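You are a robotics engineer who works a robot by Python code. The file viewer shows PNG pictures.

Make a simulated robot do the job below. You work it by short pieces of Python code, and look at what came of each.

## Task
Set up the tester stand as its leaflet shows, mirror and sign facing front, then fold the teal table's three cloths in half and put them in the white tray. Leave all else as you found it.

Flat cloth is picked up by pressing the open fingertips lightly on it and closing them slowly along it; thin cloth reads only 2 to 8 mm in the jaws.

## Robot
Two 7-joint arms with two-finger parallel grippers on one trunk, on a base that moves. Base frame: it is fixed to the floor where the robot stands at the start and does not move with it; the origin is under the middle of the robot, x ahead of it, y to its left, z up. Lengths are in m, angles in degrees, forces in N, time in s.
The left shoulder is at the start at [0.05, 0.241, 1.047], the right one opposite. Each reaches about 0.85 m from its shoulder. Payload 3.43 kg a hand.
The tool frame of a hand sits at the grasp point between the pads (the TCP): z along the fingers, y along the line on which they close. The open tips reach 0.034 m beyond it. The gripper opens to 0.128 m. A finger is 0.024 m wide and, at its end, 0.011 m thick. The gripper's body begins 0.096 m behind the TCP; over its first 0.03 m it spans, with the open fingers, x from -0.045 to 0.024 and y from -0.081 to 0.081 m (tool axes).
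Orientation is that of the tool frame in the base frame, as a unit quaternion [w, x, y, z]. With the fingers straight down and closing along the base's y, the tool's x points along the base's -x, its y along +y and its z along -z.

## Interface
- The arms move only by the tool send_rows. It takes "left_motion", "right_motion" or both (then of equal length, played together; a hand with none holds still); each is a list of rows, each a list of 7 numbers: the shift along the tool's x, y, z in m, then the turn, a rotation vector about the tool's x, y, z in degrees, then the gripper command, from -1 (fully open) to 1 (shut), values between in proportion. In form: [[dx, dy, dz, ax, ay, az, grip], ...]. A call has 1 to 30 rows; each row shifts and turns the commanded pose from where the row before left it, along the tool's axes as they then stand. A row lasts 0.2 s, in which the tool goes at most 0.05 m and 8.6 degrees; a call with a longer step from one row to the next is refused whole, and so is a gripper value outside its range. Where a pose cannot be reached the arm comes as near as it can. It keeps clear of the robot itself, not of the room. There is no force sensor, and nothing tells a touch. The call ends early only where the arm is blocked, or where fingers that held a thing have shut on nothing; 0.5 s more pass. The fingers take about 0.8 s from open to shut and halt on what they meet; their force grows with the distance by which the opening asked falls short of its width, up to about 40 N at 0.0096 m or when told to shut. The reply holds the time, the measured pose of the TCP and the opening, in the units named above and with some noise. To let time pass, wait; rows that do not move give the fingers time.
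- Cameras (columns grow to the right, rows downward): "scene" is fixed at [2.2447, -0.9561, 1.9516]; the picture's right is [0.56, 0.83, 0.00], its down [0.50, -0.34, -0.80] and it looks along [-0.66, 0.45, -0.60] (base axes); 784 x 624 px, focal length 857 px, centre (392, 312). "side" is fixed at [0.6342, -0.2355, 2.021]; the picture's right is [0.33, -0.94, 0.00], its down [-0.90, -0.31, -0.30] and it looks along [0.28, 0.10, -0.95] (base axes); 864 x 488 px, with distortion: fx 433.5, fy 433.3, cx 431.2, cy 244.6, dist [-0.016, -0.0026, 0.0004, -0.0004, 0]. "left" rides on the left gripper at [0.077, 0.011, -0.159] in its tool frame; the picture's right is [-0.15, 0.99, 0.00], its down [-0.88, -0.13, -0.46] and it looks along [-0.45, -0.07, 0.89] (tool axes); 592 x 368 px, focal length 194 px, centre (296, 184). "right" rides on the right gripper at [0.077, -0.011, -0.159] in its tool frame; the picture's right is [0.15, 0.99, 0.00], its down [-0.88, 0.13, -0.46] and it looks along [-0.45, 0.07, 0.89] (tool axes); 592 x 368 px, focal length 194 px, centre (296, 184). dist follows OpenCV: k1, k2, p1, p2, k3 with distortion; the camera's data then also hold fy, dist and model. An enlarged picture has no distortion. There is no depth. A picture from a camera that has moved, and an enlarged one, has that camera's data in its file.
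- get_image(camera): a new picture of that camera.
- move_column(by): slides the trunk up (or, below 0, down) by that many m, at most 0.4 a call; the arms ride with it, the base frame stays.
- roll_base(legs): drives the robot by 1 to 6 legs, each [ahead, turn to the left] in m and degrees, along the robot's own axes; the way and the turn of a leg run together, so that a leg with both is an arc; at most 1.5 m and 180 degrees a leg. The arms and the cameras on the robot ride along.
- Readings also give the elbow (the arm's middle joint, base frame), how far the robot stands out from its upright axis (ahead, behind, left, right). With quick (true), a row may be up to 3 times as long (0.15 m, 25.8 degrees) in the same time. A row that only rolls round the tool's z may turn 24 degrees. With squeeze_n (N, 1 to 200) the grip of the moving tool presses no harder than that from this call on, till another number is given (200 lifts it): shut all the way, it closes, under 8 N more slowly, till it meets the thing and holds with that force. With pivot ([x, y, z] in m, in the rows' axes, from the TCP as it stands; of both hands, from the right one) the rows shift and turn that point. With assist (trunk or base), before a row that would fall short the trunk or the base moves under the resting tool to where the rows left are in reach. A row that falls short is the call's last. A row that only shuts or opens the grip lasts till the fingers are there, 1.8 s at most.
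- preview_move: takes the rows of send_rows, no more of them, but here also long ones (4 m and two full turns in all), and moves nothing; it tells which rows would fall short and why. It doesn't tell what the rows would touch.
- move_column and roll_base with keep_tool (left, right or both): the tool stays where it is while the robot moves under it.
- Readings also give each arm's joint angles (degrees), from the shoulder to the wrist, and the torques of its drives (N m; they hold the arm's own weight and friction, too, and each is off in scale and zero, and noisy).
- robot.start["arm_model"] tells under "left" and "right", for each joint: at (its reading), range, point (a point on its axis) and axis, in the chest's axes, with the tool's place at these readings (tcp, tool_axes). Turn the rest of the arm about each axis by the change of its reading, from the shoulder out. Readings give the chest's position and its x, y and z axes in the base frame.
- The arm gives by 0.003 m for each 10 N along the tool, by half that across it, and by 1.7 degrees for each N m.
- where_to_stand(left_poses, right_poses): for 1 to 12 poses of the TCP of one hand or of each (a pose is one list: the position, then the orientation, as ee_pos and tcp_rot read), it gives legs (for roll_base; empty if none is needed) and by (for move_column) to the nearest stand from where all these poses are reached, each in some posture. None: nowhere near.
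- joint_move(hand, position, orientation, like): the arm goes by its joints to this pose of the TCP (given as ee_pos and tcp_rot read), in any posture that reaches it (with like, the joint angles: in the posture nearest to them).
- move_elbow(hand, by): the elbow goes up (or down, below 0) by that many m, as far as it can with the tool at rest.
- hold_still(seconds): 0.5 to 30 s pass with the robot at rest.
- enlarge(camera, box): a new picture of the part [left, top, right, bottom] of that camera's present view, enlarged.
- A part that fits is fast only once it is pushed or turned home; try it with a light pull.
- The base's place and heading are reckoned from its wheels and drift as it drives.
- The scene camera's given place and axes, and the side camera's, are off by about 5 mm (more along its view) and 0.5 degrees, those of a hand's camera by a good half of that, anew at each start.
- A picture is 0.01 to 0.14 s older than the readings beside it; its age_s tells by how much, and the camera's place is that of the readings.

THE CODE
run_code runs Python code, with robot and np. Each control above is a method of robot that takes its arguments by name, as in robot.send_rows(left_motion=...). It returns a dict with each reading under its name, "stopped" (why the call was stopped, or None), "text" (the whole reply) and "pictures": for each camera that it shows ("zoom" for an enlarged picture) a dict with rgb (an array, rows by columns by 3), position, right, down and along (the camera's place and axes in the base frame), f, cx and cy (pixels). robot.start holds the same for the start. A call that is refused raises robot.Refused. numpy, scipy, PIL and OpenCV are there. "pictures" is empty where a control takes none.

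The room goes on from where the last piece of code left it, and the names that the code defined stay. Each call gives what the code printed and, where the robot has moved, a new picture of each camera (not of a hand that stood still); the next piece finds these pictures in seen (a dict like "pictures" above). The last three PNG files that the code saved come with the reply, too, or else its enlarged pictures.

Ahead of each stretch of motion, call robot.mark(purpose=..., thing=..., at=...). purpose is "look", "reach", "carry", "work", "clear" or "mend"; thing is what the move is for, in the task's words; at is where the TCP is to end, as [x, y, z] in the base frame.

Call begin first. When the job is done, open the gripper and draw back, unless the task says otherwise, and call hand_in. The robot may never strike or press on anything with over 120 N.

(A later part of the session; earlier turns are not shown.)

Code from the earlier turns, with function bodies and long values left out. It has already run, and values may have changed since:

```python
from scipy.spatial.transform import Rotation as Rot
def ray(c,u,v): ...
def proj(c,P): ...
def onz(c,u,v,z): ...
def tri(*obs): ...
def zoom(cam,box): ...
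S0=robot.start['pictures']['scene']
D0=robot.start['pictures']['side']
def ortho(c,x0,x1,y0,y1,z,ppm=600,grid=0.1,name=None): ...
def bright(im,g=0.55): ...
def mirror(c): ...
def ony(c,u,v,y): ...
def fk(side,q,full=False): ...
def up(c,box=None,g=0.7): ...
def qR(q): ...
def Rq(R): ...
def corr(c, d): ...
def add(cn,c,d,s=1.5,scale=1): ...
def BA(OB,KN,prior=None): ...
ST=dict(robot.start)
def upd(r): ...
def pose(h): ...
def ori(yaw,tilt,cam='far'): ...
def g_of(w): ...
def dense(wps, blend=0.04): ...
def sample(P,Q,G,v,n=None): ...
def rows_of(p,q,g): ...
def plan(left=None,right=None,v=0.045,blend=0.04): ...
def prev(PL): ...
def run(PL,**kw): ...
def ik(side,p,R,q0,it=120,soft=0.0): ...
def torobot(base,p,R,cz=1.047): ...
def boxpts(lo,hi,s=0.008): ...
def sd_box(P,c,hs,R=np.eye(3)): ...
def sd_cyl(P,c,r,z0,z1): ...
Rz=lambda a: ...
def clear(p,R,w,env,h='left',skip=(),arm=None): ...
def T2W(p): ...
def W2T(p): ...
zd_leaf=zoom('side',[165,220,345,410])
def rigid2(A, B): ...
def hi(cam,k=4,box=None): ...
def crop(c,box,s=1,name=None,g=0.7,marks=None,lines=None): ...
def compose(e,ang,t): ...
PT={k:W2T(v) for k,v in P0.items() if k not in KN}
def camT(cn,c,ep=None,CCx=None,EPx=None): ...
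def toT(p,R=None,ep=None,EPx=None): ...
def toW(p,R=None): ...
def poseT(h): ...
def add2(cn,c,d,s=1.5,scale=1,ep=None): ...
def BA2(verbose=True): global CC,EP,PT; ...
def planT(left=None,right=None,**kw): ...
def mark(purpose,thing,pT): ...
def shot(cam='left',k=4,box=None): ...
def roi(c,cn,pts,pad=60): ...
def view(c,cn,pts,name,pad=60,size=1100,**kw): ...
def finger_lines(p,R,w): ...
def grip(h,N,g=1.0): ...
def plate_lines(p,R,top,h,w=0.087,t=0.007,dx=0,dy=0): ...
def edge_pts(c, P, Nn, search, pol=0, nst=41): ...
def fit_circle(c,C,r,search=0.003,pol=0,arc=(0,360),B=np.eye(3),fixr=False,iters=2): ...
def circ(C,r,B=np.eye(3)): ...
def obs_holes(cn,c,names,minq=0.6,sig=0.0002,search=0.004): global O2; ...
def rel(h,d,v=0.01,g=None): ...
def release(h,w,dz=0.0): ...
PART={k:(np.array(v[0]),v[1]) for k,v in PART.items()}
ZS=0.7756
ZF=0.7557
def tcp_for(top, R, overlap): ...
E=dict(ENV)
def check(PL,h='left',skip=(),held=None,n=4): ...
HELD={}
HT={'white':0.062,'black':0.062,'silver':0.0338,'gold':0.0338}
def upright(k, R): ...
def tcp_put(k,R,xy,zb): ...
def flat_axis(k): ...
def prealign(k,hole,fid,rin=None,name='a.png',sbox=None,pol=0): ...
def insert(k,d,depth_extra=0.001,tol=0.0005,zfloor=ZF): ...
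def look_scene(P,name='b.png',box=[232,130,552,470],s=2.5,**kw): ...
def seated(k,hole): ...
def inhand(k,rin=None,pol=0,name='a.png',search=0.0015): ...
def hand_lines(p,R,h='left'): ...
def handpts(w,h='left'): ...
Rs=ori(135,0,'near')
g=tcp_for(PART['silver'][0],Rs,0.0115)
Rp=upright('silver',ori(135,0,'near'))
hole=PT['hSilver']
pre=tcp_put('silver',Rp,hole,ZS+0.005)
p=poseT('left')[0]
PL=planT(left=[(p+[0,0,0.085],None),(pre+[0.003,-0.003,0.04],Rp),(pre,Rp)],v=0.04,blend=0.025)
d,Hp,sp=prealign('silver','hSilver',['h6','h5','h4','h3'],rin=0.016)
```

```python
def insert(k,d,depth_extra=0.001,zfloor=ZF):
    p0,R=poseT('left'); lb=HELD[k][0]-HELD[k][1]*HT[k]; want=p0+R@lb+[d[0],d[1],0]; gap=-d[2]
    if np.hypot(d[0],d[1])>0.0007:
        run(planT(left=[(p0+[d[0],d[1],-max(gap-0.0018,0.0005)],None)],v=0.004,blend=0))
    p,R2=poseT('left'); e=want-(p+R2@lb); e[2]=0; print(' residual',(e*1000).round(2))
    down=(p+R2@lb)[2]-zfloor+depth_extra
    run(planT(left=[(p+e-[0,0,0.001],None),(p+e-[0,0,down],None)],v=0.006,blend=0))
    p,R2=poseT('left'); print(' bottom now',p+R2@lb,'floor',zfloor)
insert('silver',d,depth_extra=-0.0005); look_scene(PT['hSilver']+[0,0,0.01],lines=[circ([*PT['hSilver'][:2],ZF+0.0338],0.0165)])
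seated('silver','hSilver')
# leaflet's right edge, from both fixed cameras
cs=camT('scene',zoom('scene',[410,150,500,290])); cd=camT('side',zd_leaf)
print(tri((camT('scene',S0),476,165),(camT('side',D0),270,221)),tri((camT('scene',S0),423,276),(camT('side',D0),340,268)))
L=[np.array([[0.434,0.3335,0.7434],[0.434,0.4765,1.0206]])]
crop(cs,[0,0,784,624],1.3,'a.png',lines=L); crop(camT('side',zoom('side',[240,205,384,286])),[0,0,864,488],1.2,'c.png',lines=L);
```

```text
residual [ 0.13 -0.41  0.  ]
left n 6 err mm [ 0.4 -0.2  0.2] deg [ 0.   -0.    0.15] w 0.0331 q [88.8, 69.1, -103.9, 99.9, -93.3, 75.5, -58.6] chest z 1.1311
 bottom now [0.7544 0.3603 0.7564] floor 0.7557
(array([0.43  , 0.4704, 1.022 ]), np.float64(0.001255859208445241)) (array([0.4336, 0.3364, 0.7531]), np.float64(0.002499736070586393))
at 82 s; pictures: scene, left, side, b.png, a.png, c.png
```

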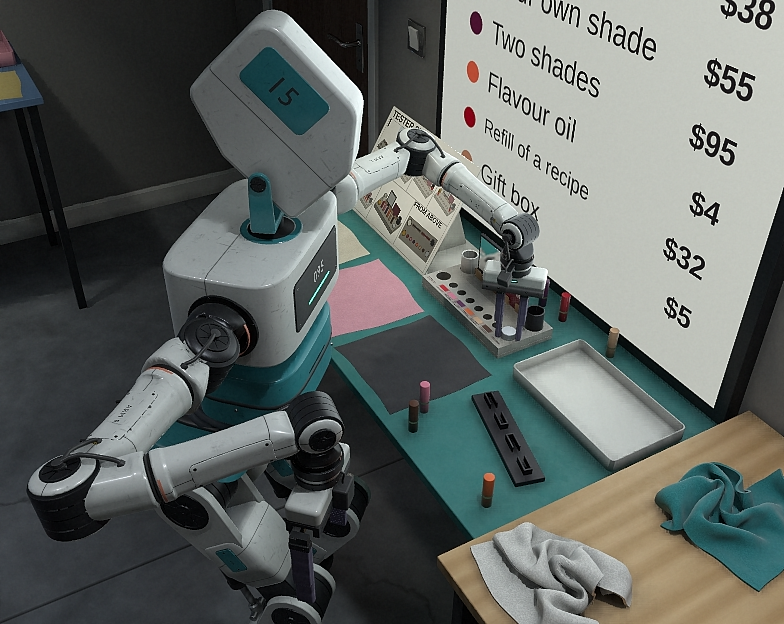

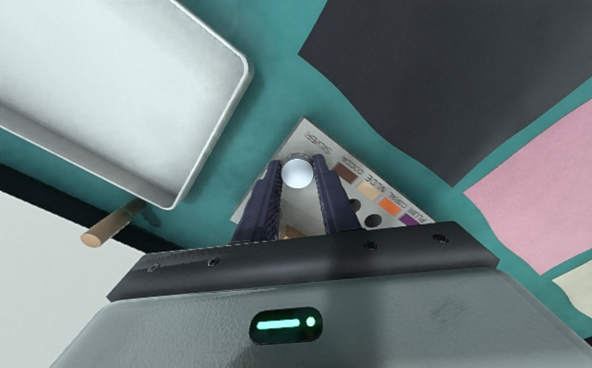

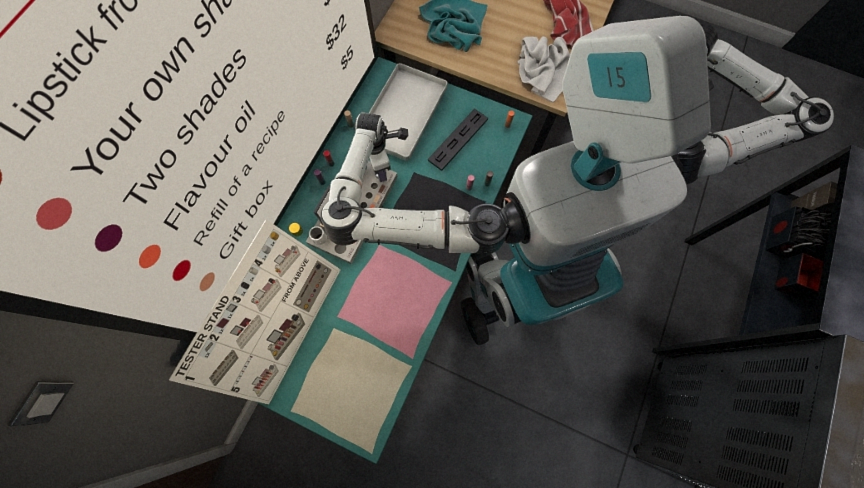

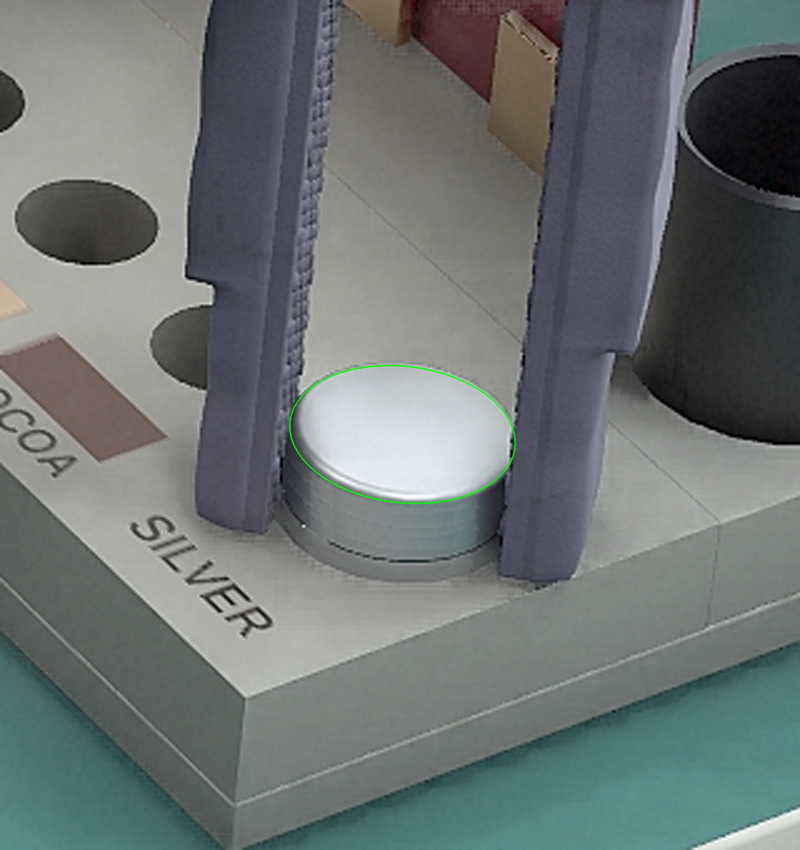

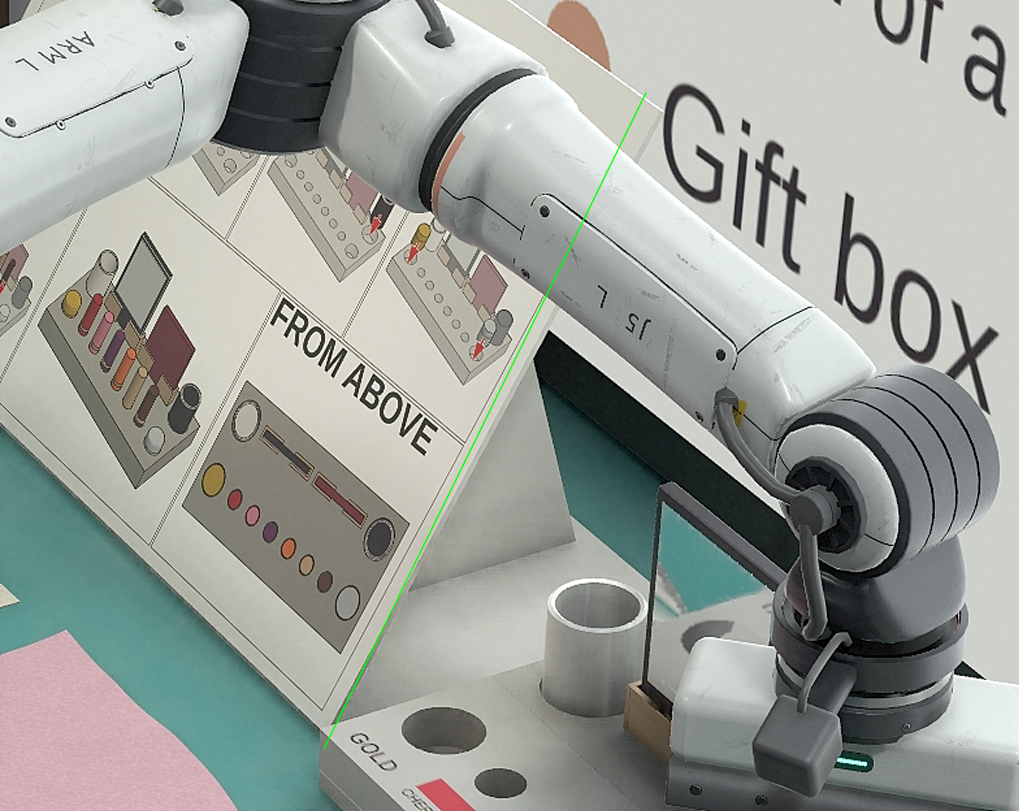

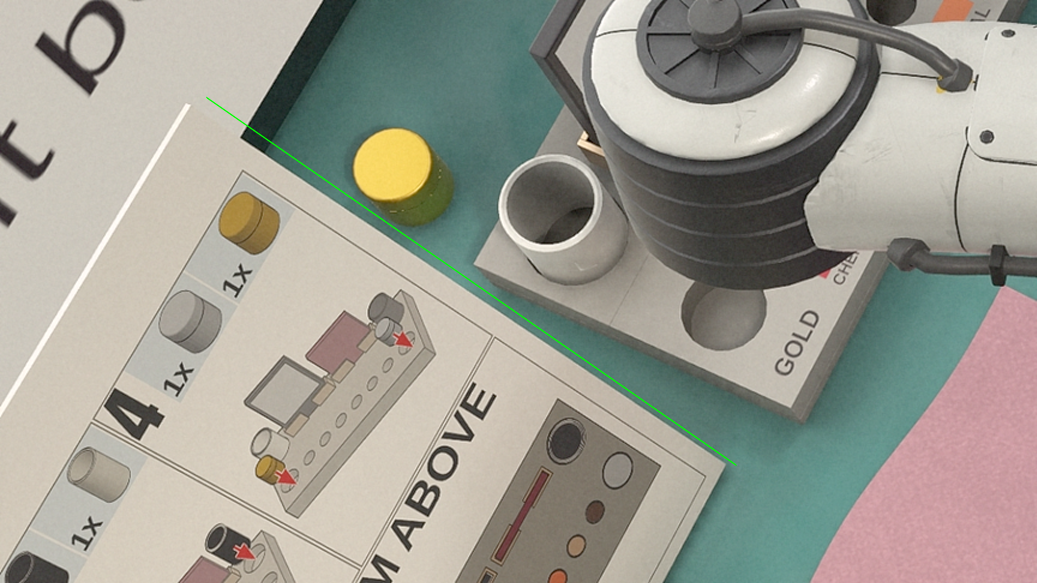

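```python
print('prop corner',onz(cs,575/1.3,540/1.3,0.746))
E['leaf']=('b',[0.218,0.407,0.882],[0.214,0.007,0.157],Rot.from_euler('x',-27.0,degrees=True).as_matrix())
E['prop']=('b',[0.2,0.45,0.83],[0.185,0.075,0.09],np.eye(3))
def clear(p,R,w,env,h='left',skip=(),arm=None):
    fin,body,sph=handpts(w,h); P=np.vstack([fin,body,[s[0] for s in sph]])@R.T+p; rr=np.r_[np.zeros(len(fin)+len(body)),[s[1] for s in sph]]
    if arm is not None:
        A=np.vstack([np.linspace(arm[1],arm[3],8),np.linspace(arm[3],arm[5],16)]); P=np.vstack([P,A]); rr=np.r_[rr,[0.05]*9,np.linspace(0.046,0.032,15)]
    out=[]
    for k,e in env.items():
        if k in skip: continue
        d=(sd_box(P,np.array(e[1]),np.array(e[2]),e[3]) if e[0]=='b' else sd_cyl(P,*e[1:]))-rr
        i=d.argmin(); out.append((round(float(d[i]),3),k,'fin' if i<len(fin) else 'body' if i<len(fin)+len(body) else 'sph%d'%(i-len(fin)-len(body))))
    return sorted(out)
def armT(h,pT,RT,q0):
    cp=np.array(ST['chest position']);Rc=Rz(ST['robot x, y, heading'][2]); p,R=toW(pT,RT)
    qq,e,m,pts=ik(h,Rc.T@(p-cp),Rc.T@R,q0); return np.array([toT(Rc@x+cp) for x in pts]),qq,e,m
res=[]
for yaw in range(90,150,5):
    for t_ in range(0,27,3):
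        R=ori(yaw,t_,'near'); g=tcp_for(PART['gold'][0],R,0.0115-0.012*np.sin(np.radians(t_))*0.5)
        arm,qq,e,m=armT('left',g,R,[96.7,85.5,-114.5,76.5,-95.0,60.6,-141.0])
        c=clear(g,R,0.05,E,skip=('stand','gold'),arm=arm); res.append((c[0][0],yaw,t_,c[:4]))
for x in sorted(res,reverse=True)[:6]: print(x)
mark('clear','silver jar',[0.754,0.355,0.87])
release('left',0.05)
```

```text
prop corner [0.3474 0.5188 0.746 ]
(0.017, 135, 15, [(0.017, 'leaf', 'body'), (0.02, 'white', 'fin'), (0.021, 'wall', 'body'), (0.023, 'mirror', 'body')])
(0.017, 130, 18, [(0.017, 'leaf', 'body'), (0.018, 'mirror', 'body'), (0.019, 'white', 'fin'), (0.031, 'wall', 'body')])
(0.016, 140, 15, [(0.016, 'wall', 'body'), (0.017, 'white', 'fin'), (0.021, 'mirror', 'body'), (0.022, 'leaf', 'body')])
(0.016, 135, 18, [(0.016, 'mirror', 'body'), (0.017, 'white', 'fin'), (0.022, 'leaf', 'body'), (0.025, 'wall', 'body')])
(0.016, 110, 3, [(0.016, 'leaf', 'body'), (0.022, 'wall', 'body'), (0.026, 'prop', 'body'), (0.046, 'white', 'fin')])
(0.015, 135, 12, [(0.015, 'leaf', 'body'), (0.016, 'wall', 'body'), (0.022, 'white', 'fin'), (0.031, 'mirror', 'body')])
released 0.0499 [0.7555 0.3598 0.8105]
at 83 s; pictures: scene, left, side
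```

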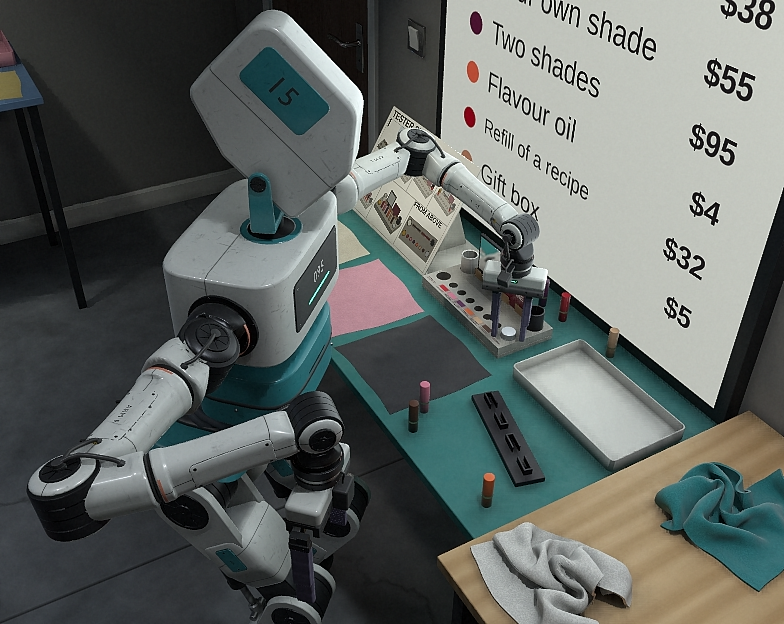

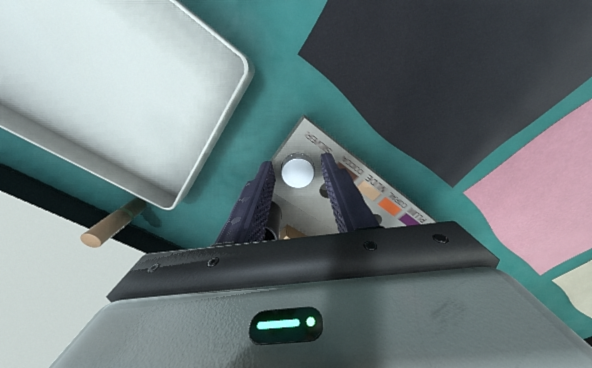

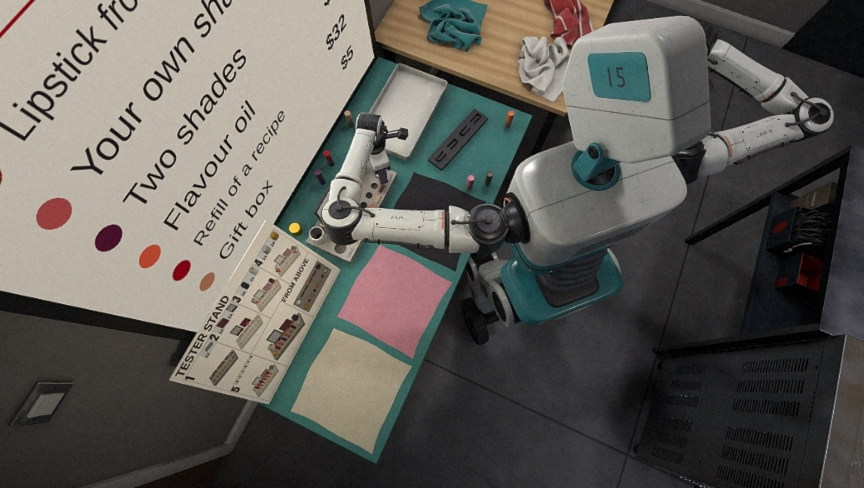

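```python
E['prop']=('b',[0.2,0.45,0.83],[0.155,0.075,0.09],np.eye(3))
PART['gold']=(np.array([0.4848,0.5170,0.7775]),0.0165)
Rg=ori(135,15,'near'); g=tcp_for(PART['gold'][0],Rg,0.0105); p=poseT('left')[0]; print(g)
mark('reach','gold jar',g)
PL=planT(left=[(p+[0,-0.008,0.06],None),([0.70,0.37,0.955],Rg),(g+[0.035,-0.006,0.165],Rg),(g+[0.006,0,0.07],Rg)],v=0.04,blend=0.025)
check(PL,n=7); print(prev(PL))
```

```text
[0.49   0.5118 0.7998]
clear [(0.001, 'stand', 'fin', 0), (0.008, 'silver', 'fin', 0), (0.014, 'leaf', 'body', 14), (0.02, 'wall', 'body', 14), (0.021, 'black', 'fin', 0), (0.029, 'mirror', 'fin', 8), (0.037, 'white', 'fin', 14)] joint margin 12 rows 14 q [ 100.   90. -106.   80. -104.   82.  -98.]
every row is in reach
at 83 s; pictures: scene, side
```

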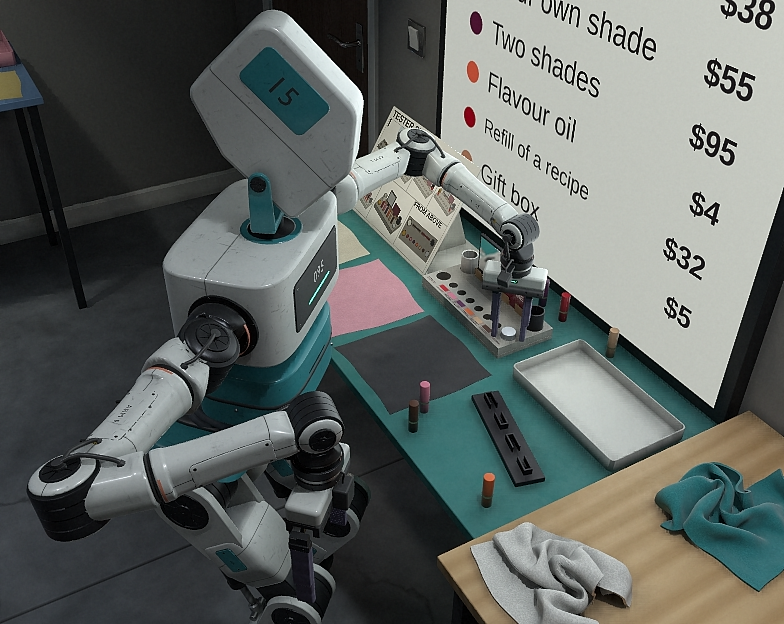

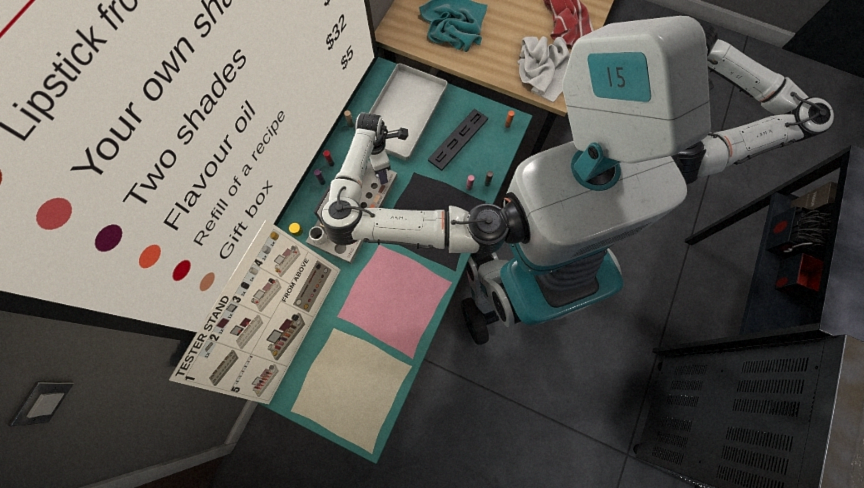

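```python
PL=planT(left=[(p+[0,-0.008,0.06],None),([0.70,0.37,0.955],Rg),(g+[0.04,-0.006,0.165],Rg),(g+[0.016,0,0.05],Rg)],v=0.04,blend=0.025)
check(PL,n=7); run(PL)
PL=planT(left=[(g+[0.003,0,0.018],Rg),(g,Rg)],v=0.015,blend=0.01); check(PL,n=7)
pT,RT=poseT('left')
c=zoom('scene',[410,120,580,290]);crop(camT('scene',c),[0,0,784,624],1.3,'b.png')
u,v=proj(camT('side',D0),pT+RT@[0,0,-0.12]); c=zoom('side',[u-90,v-45,u+90,v+57]);crop(camT('side',c),[0,0,864,488],1.3,'c.png');
```

```text
clear [(0.001, 'stand', 'fin', 0), (0.008, 'silver', 'fin', 0), (0.02, 'wall', 'body', 14), (0.021, 'black', 'fin', 0), (0.026, 'leaf', 'body', 14), (0.029, 'mirror', 'fin', 8), (0.03, 'white', 'fin', 14)] joint margin 12 rows 14 q [  97.   88. -107.   80. -103.   78.  -96.]
left n 14 err mm [-0.5  0.3 -0.3] deg [-0.13 -0.14  0.04] w 0.0499 q [88.4, 88.5, -98.3, 79.7, -103.2, 78.3, -96.1] chest z 1.1311
clear [(0.008, 'gold', 'fin', 4), (0.017, 'leaf', 'body', 5), (0.017, 'stand', 'fin', 5), (0.019, 'white', 'fin', 5), (0.02, 'wall', 'body', 0), (0.023, 'mirror', 'body', 5), (0.078, 'sign', 'sph0', 5)] joint margin 37 rows 5 q [  83.   88. -103.   77. -102.   69.  -96.]
at 86 s; pictures: scene, left, side, b.png, c.png
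```

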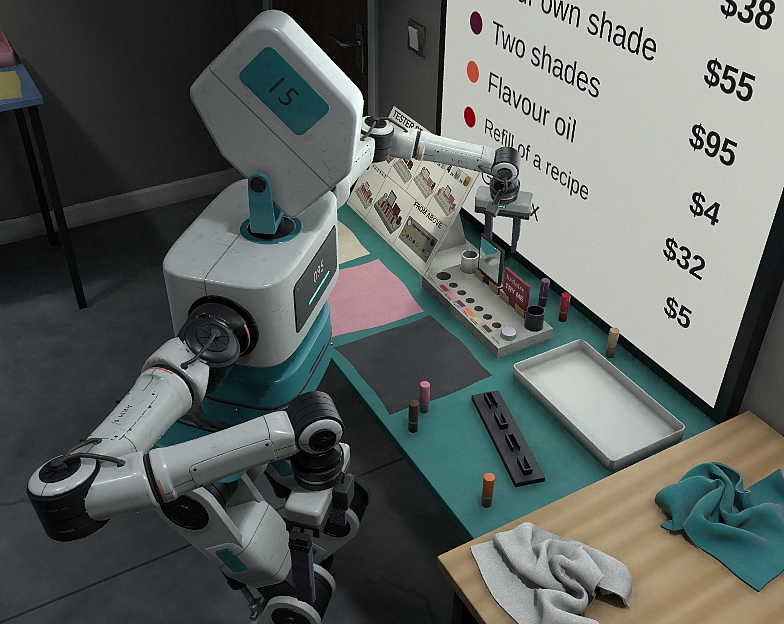

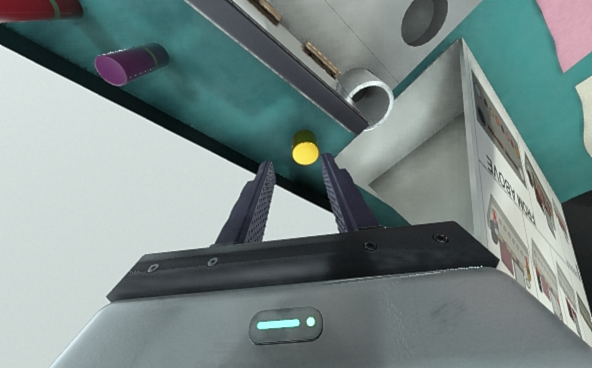

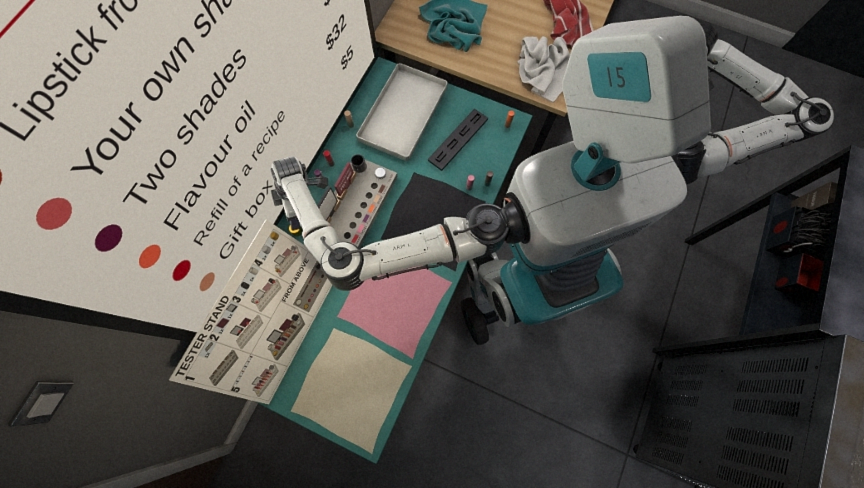

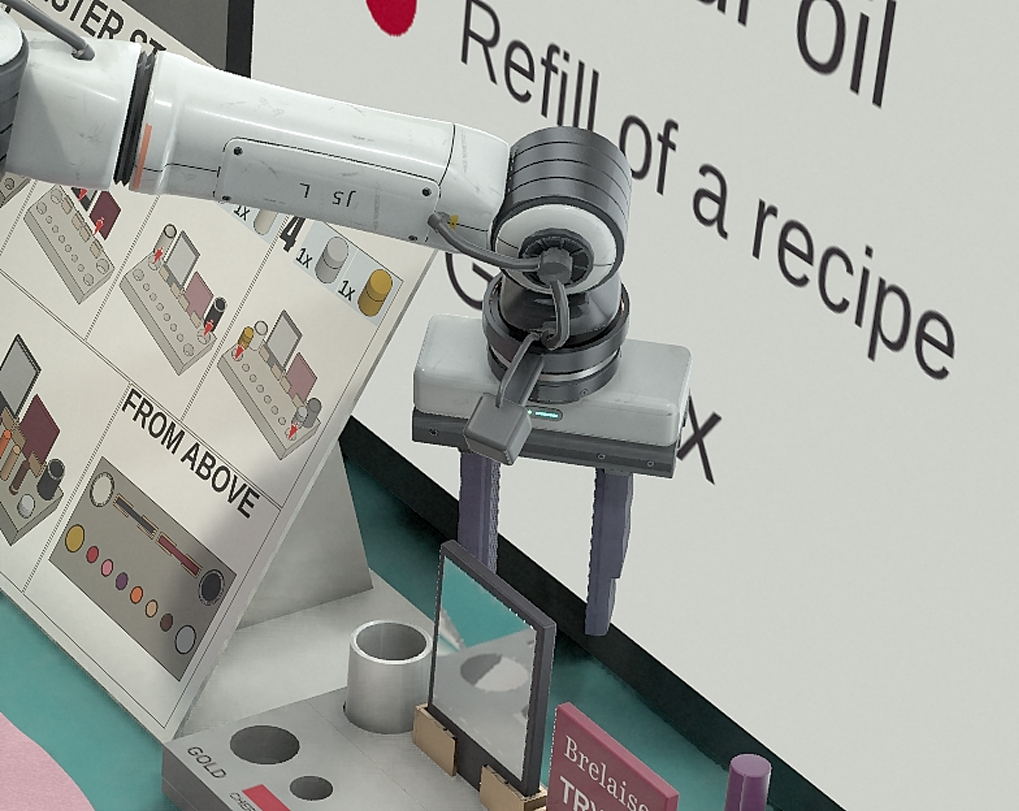

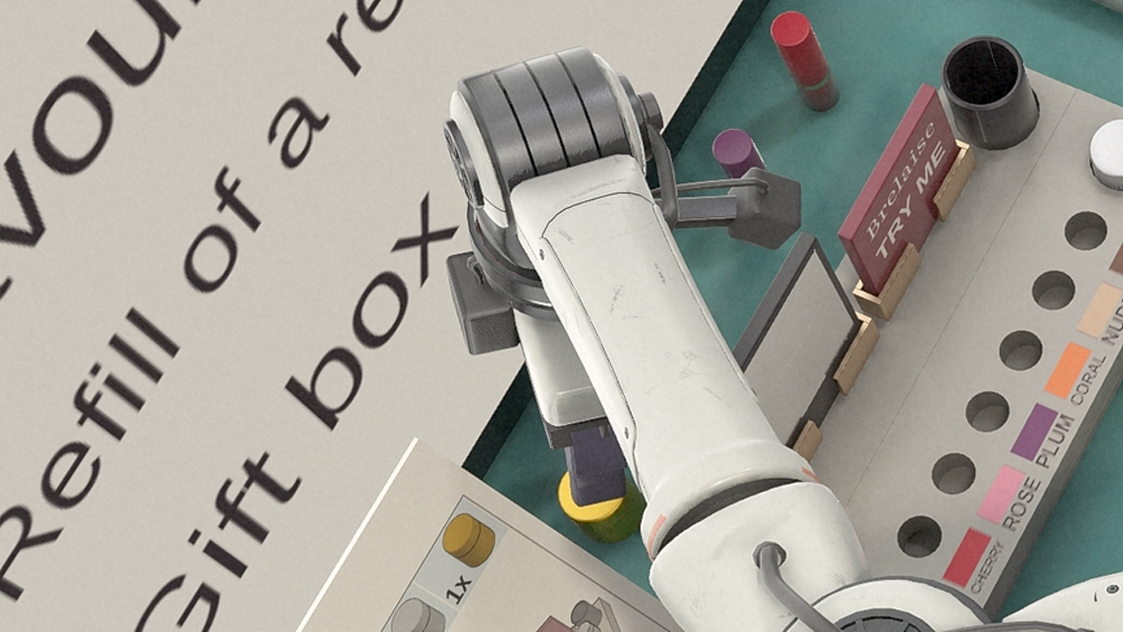

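```python
run(PL); grip('left',15)
Hc=inhand('gold',0.016)
```

```text
left n 5 err mm [0.4 0.1 0.1] deg [-0.04 -0.18 -0.08] w 0.0499 q [82.4, 87.7, -101.6, 76.8, -101.3, 68.9, -96.3] chest z 1.1311
grip left 0.0328 t 90.1
in hand fit [0.55 0.67 0.  ] r 16.15 q 0.72 tool [-1.56  0.18 23.27]
at 90 s; pictures: scene, left, side, a.png
```

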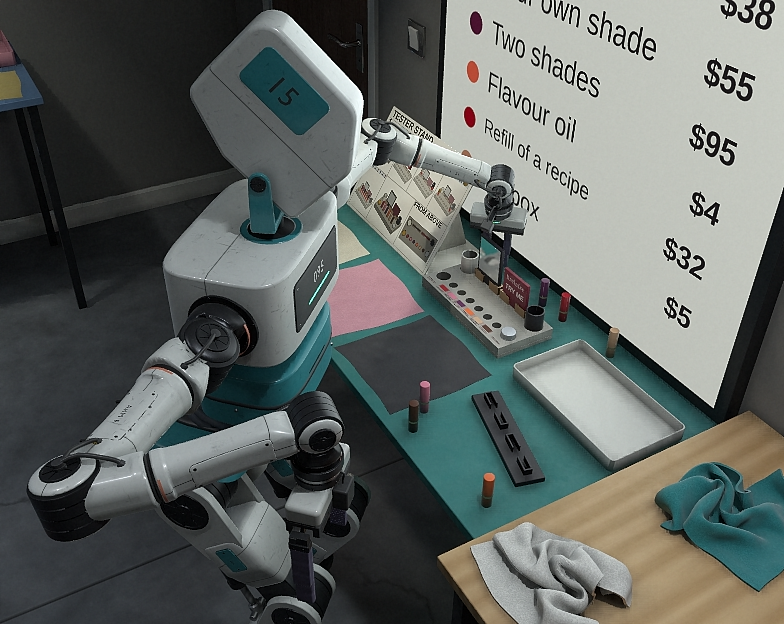

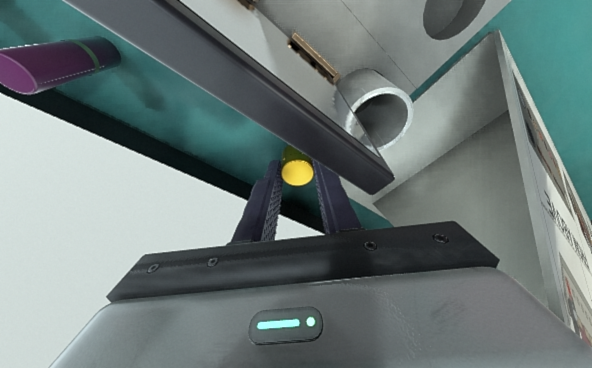

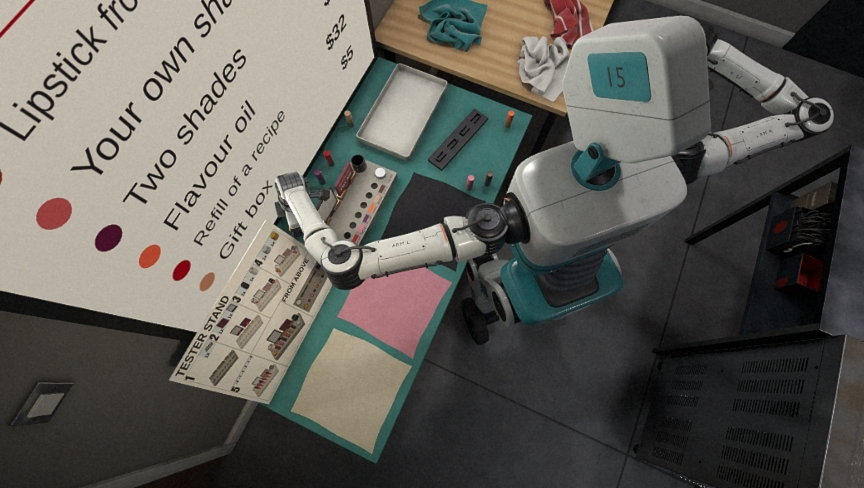

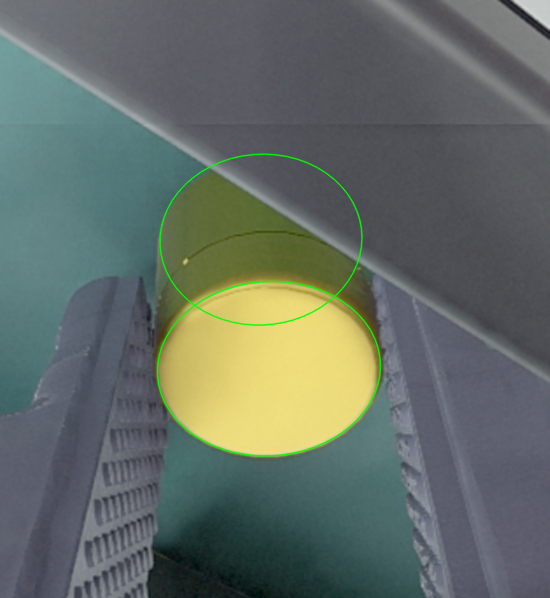

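```python
Rp=upright('gold',ori(135,15,'near')); hole=PT['hGold']
pre=tcp_put('gold',Rp,hole,ZS+0.005); p=poseT('left')[0]
mark('carry','gold jar',tcp_put('gold',Rp,hole,ZF))
PL=planT(left=[(p+[0.002,0,0.015],None),(p+[0.016,0,0.05],None),(p+[0.04,-0.006,0.185],Rp),([0.535,0.355,0.985],Rp),(pre+[0.006,-0.003,0.05],Rp),(pre,Rp)],v=0.035,blend=0.02)
check(PL,skip=('gold',),held=(HELD['gold'],0.0165,0.034),n=7); print(prev(PL))
```

```text
clear [(0.005, 'H:stand', 'held', 16), (0.018, 'leaf', 'body', 0), (0.02, 'wall', 'body', 0), (0.022, 'stand', 'fin', 0), (0.023, 'white', 'fin', 16), (0.024, 'mirror', 'body', 0), (0.033, 'H:mirror', 'held', 8), (0.035, 'H:white', 'held', 15), (0.038, 'H:leaf', 'held', 16)] joint margin 5 rows 16 q [ 102.  113. -111.  119. -114.   86.  -81.]
every row is in reach
at 90 s; pictures: scene, side
```

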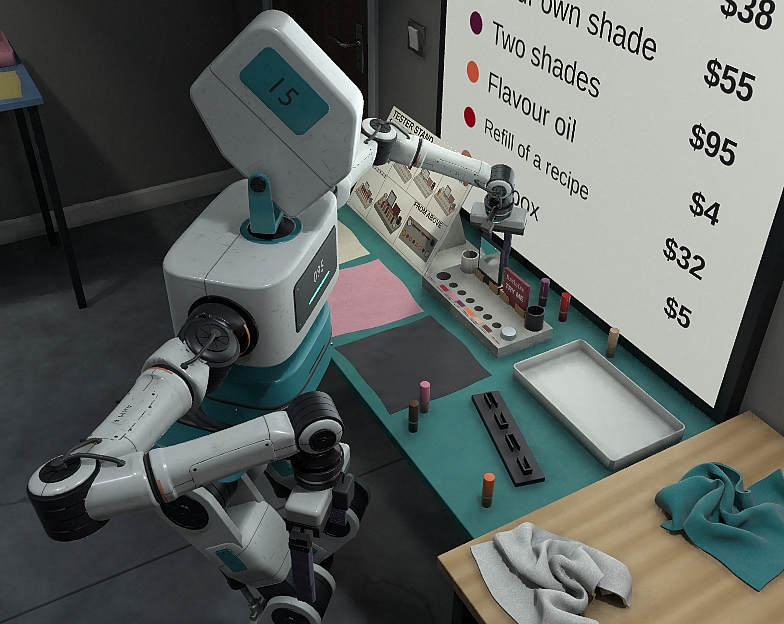

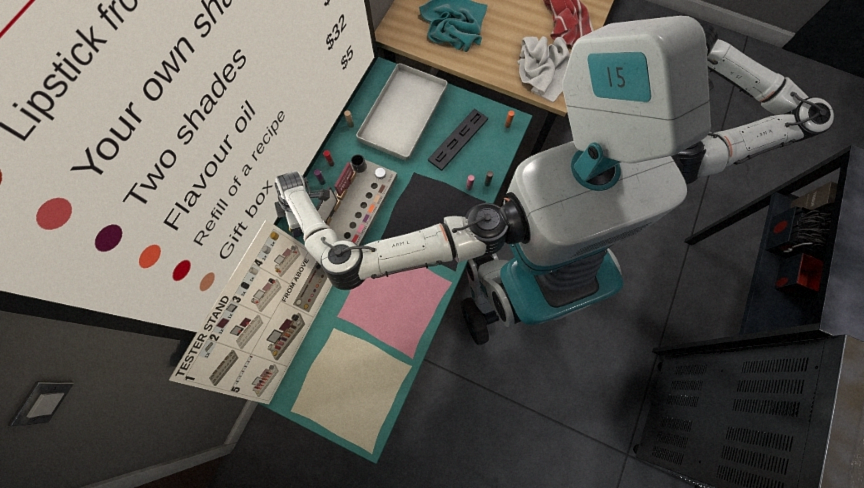

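```python
PL=planT(left=[(p+[0.002,0,0.015],None),(p+[0.016,0,0.05],None),(p+[0.04,-0.006,0.18],Rp),([0.53,0.365,0.975],Rp),(pre+[0.006,-0.003,0.05],Rp),(pre,Rp)],v=0.035,blend=0.02)
check(PL,skip=('gold',),held=(HELD['gold'],0.0165,0.034),n=6)
run(PL)
d,Hp,sp=prealign('gold','hGold',['h1','h2','h3'],rin=0.0161)
```

```text
clear [(0.005, 'H:stand', 'held', 15), (0.018, 'leaf', 'body', 0), (0.02, 'wall', 'body', 0), (0.022, 'stand', 'fin', 0), (0.023, 'white', 'fin', 15), (0.024, 'mirror', 'body', 0), (0.025, 'H:mirror', 'held', 8), (0.035, 'H:white', 'held', 14)] joint margin 8 rows 15 q [  98.  113. -109.  119. -113.   84.  -80.]
left n 15 err mm [ 0.1 -0.5 -0.8] deg [0.18 0.29 0.16] w 0.0328 q [93.2, 112.0, -105.5, 119.5, -112.4, 82.4, -79.2] chest z 1.1305
 fid h1 [0.43 0.28] q 1.00
 fid h2 [0.42 0.25] q 1.00
 fid h3 [0.39 0.21] q 1.00
 held top moved [-0.23 -0.15  0.  ] r 16.21 q 0.69
 bottom [0.486  0.3596 0.7798] to hole mm [ 0.61  0.59 -4.29] axis [ 0.3  -0.15]
at 94 s; pictures: scene, left, side, a.png, b.png
```

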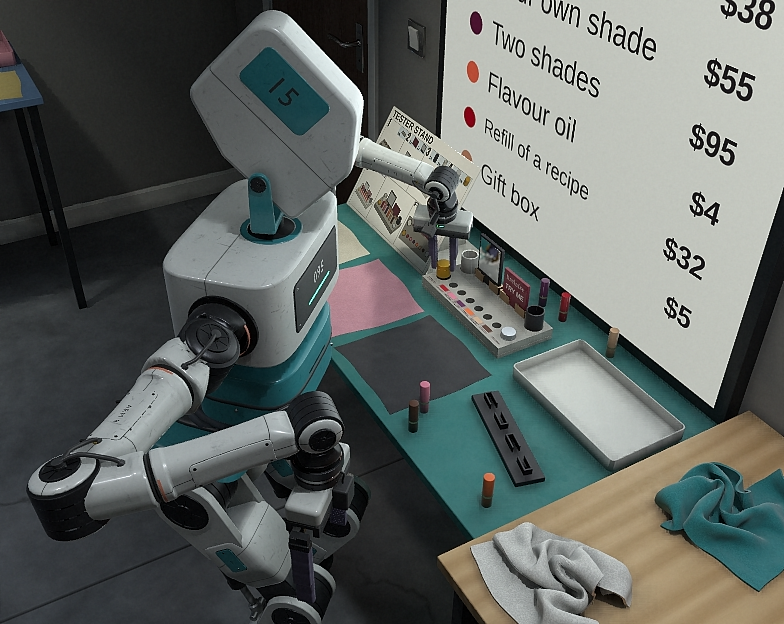

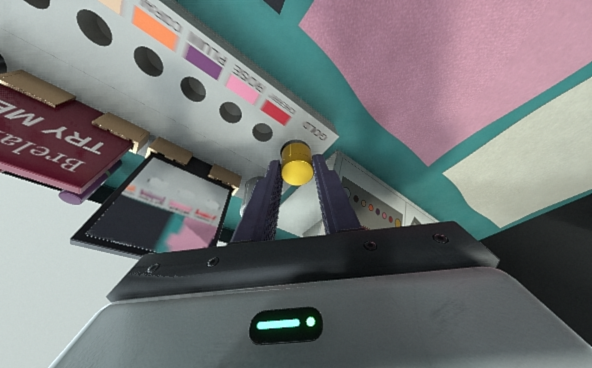

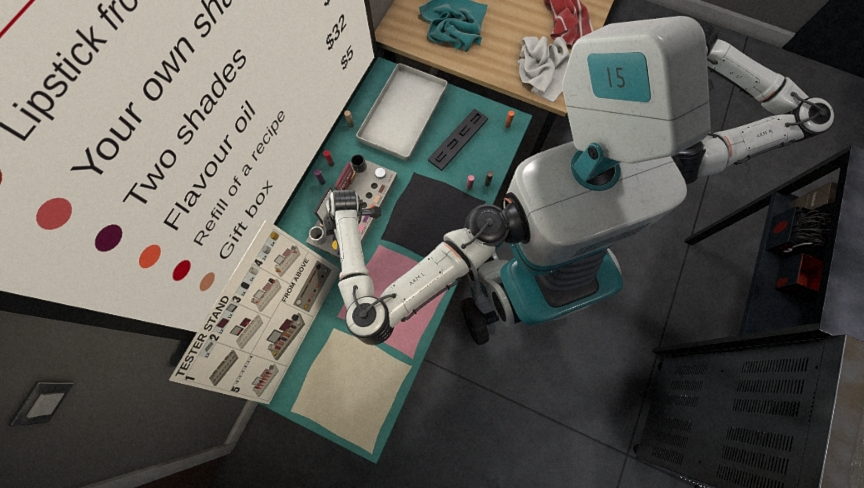

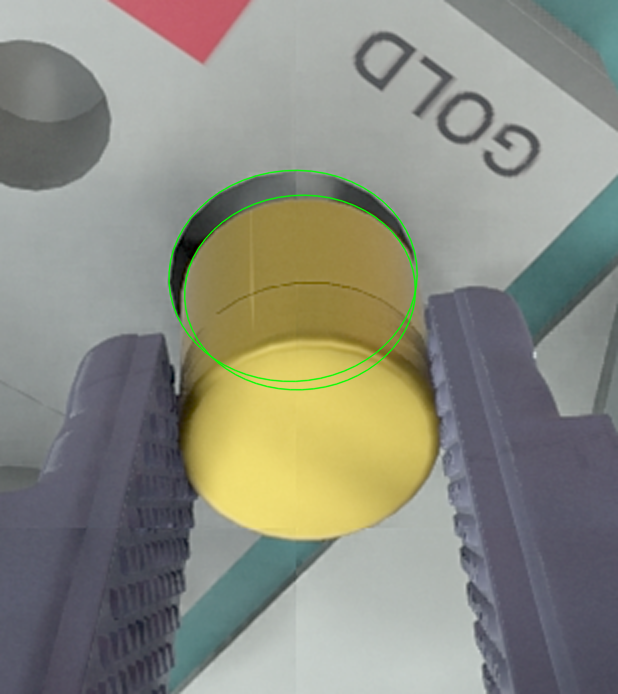

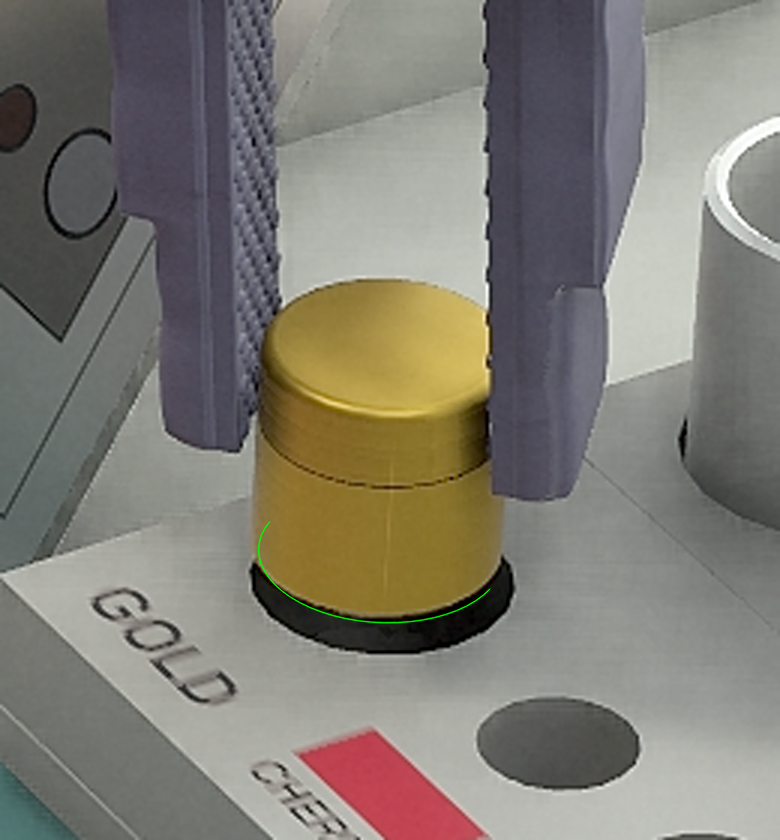

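```python
insert('gold',d+[0.00015,0.0001,0],depth_extra=-0.0005); look_scene(PT['hGold']+[0,0,0.01],lines=[circ([*PT['hGold'][:2],ZF+0.0338],0.0165)])
seated('gold','hGold')
mark('clear','gold jar',[0.50,0.35,0.87])
release('left',0.046)
Rc_=ori(90,15,'near'); g=tcp_for(PART['cherry'][0],Rc_,0.028); p=poseT('left')[0]
PL=planT(left=[(p+[0.004,-0.004,0.05],None),([0.66,0.35,0.93],ori(115,15,'near'),0.04),(g+[0,-0.02,0.115],Rc_),(g+[0,0,0.05],Rc_),(g,Rc_)],v=0.04,blend=0.025)
check(PL,n=7); print(prev(PL))
```

```text
left n 2 err mm [-0.3  0.5  0.5] deg [0. 0. 0.] w 0.0328 q [93.0, 111.7, -105.8, 119.2, -112.5, 81.9, -79.0] chest z 1.1305
 residual [ 0.34 -0.44  0.  ]
left n 5 err mm [ 0.4 -0.6  0.3] deg [0. 0. 0.] w 0.0328 q [91.3, 110.5, -108.8, 118.3, -114.2, 77.8, -77.1] chest z 1.1306
 bottom now [0.4872 0.3597 0.7565] floor 0.7557
released 0.0458 [0.4929 0.3543 0.8124]
clear [(0.001, 'stand', 'fin', 0), (0.006, 'gold', 'fin', 0), (0.01, 'cherry', 'fin', 13), (0.02, 'white', 'fin', 0), (0.022, 'leaf', 'fin', 0), (0.022, 'plum', 'fin', 14), (0.03, 'mirror', 'body', 0)] joint margin 18 rows 14 q [  85.   64.  -98.   73. -101.   69. -122.]
every row is in reach
at 96 s; pictures: scene, left, side, b.png
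```

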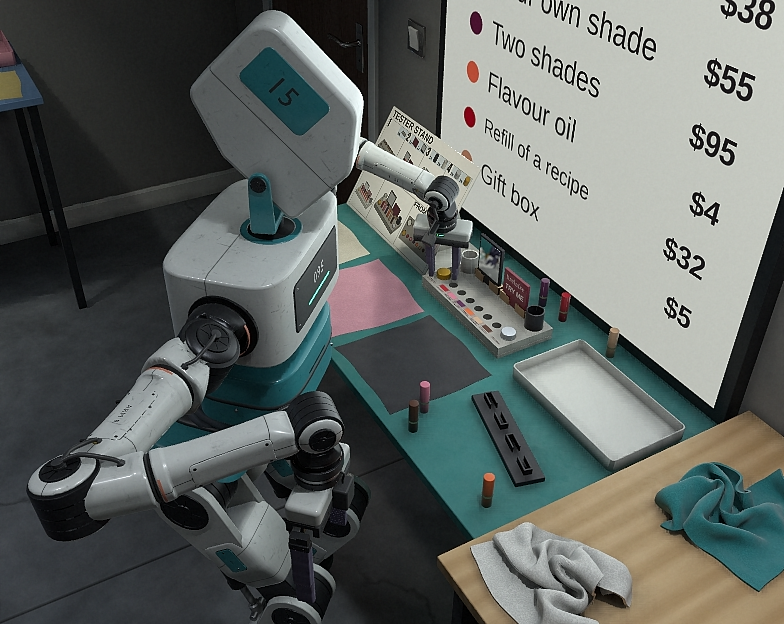

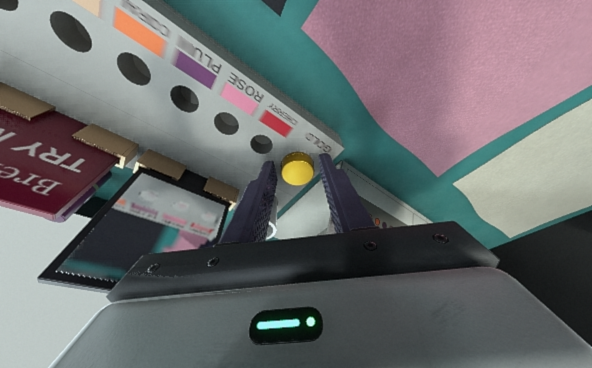

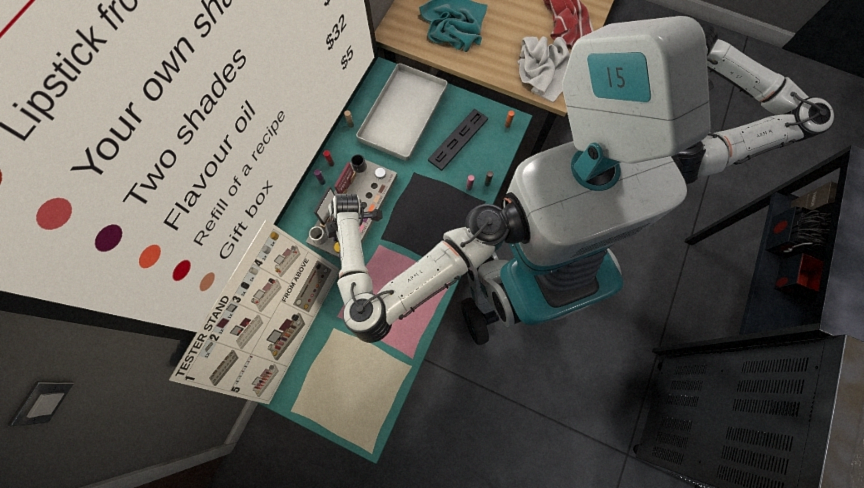

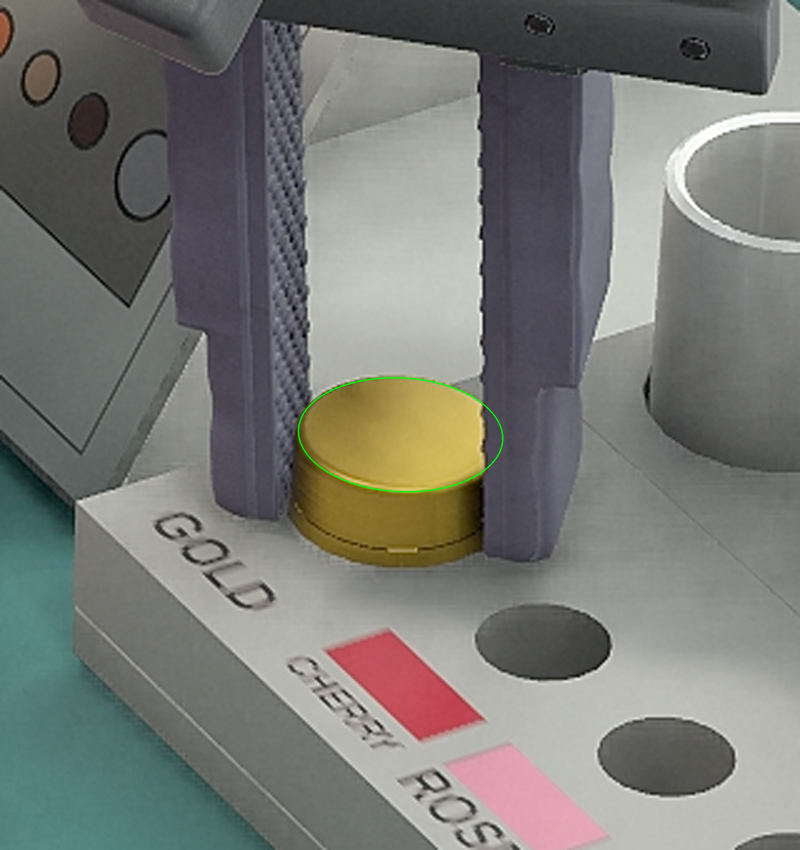

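```python
mark('reach','cherry lipstick',g)
run(PL); grip('left',12)
Hc=inhand('cherry',0.0097)
```

```text
left n 14 err mm [ 0.8 -0.9  0.5] deg [ 0.12 -0.04 -0.27] w 0.0397 q [85.1, 63.6, -98.9, 73.1, -101.3, 68.3, -121.8] chest z 1.1333
grip left 0.0191 t 101.7
in hand fit [0.96 0.49 0.  ] r 9.73 q 0.78 tool [-4.85 -0.06  6.8 ]
at 102 s; pictures: scene, left, side, a.png
```

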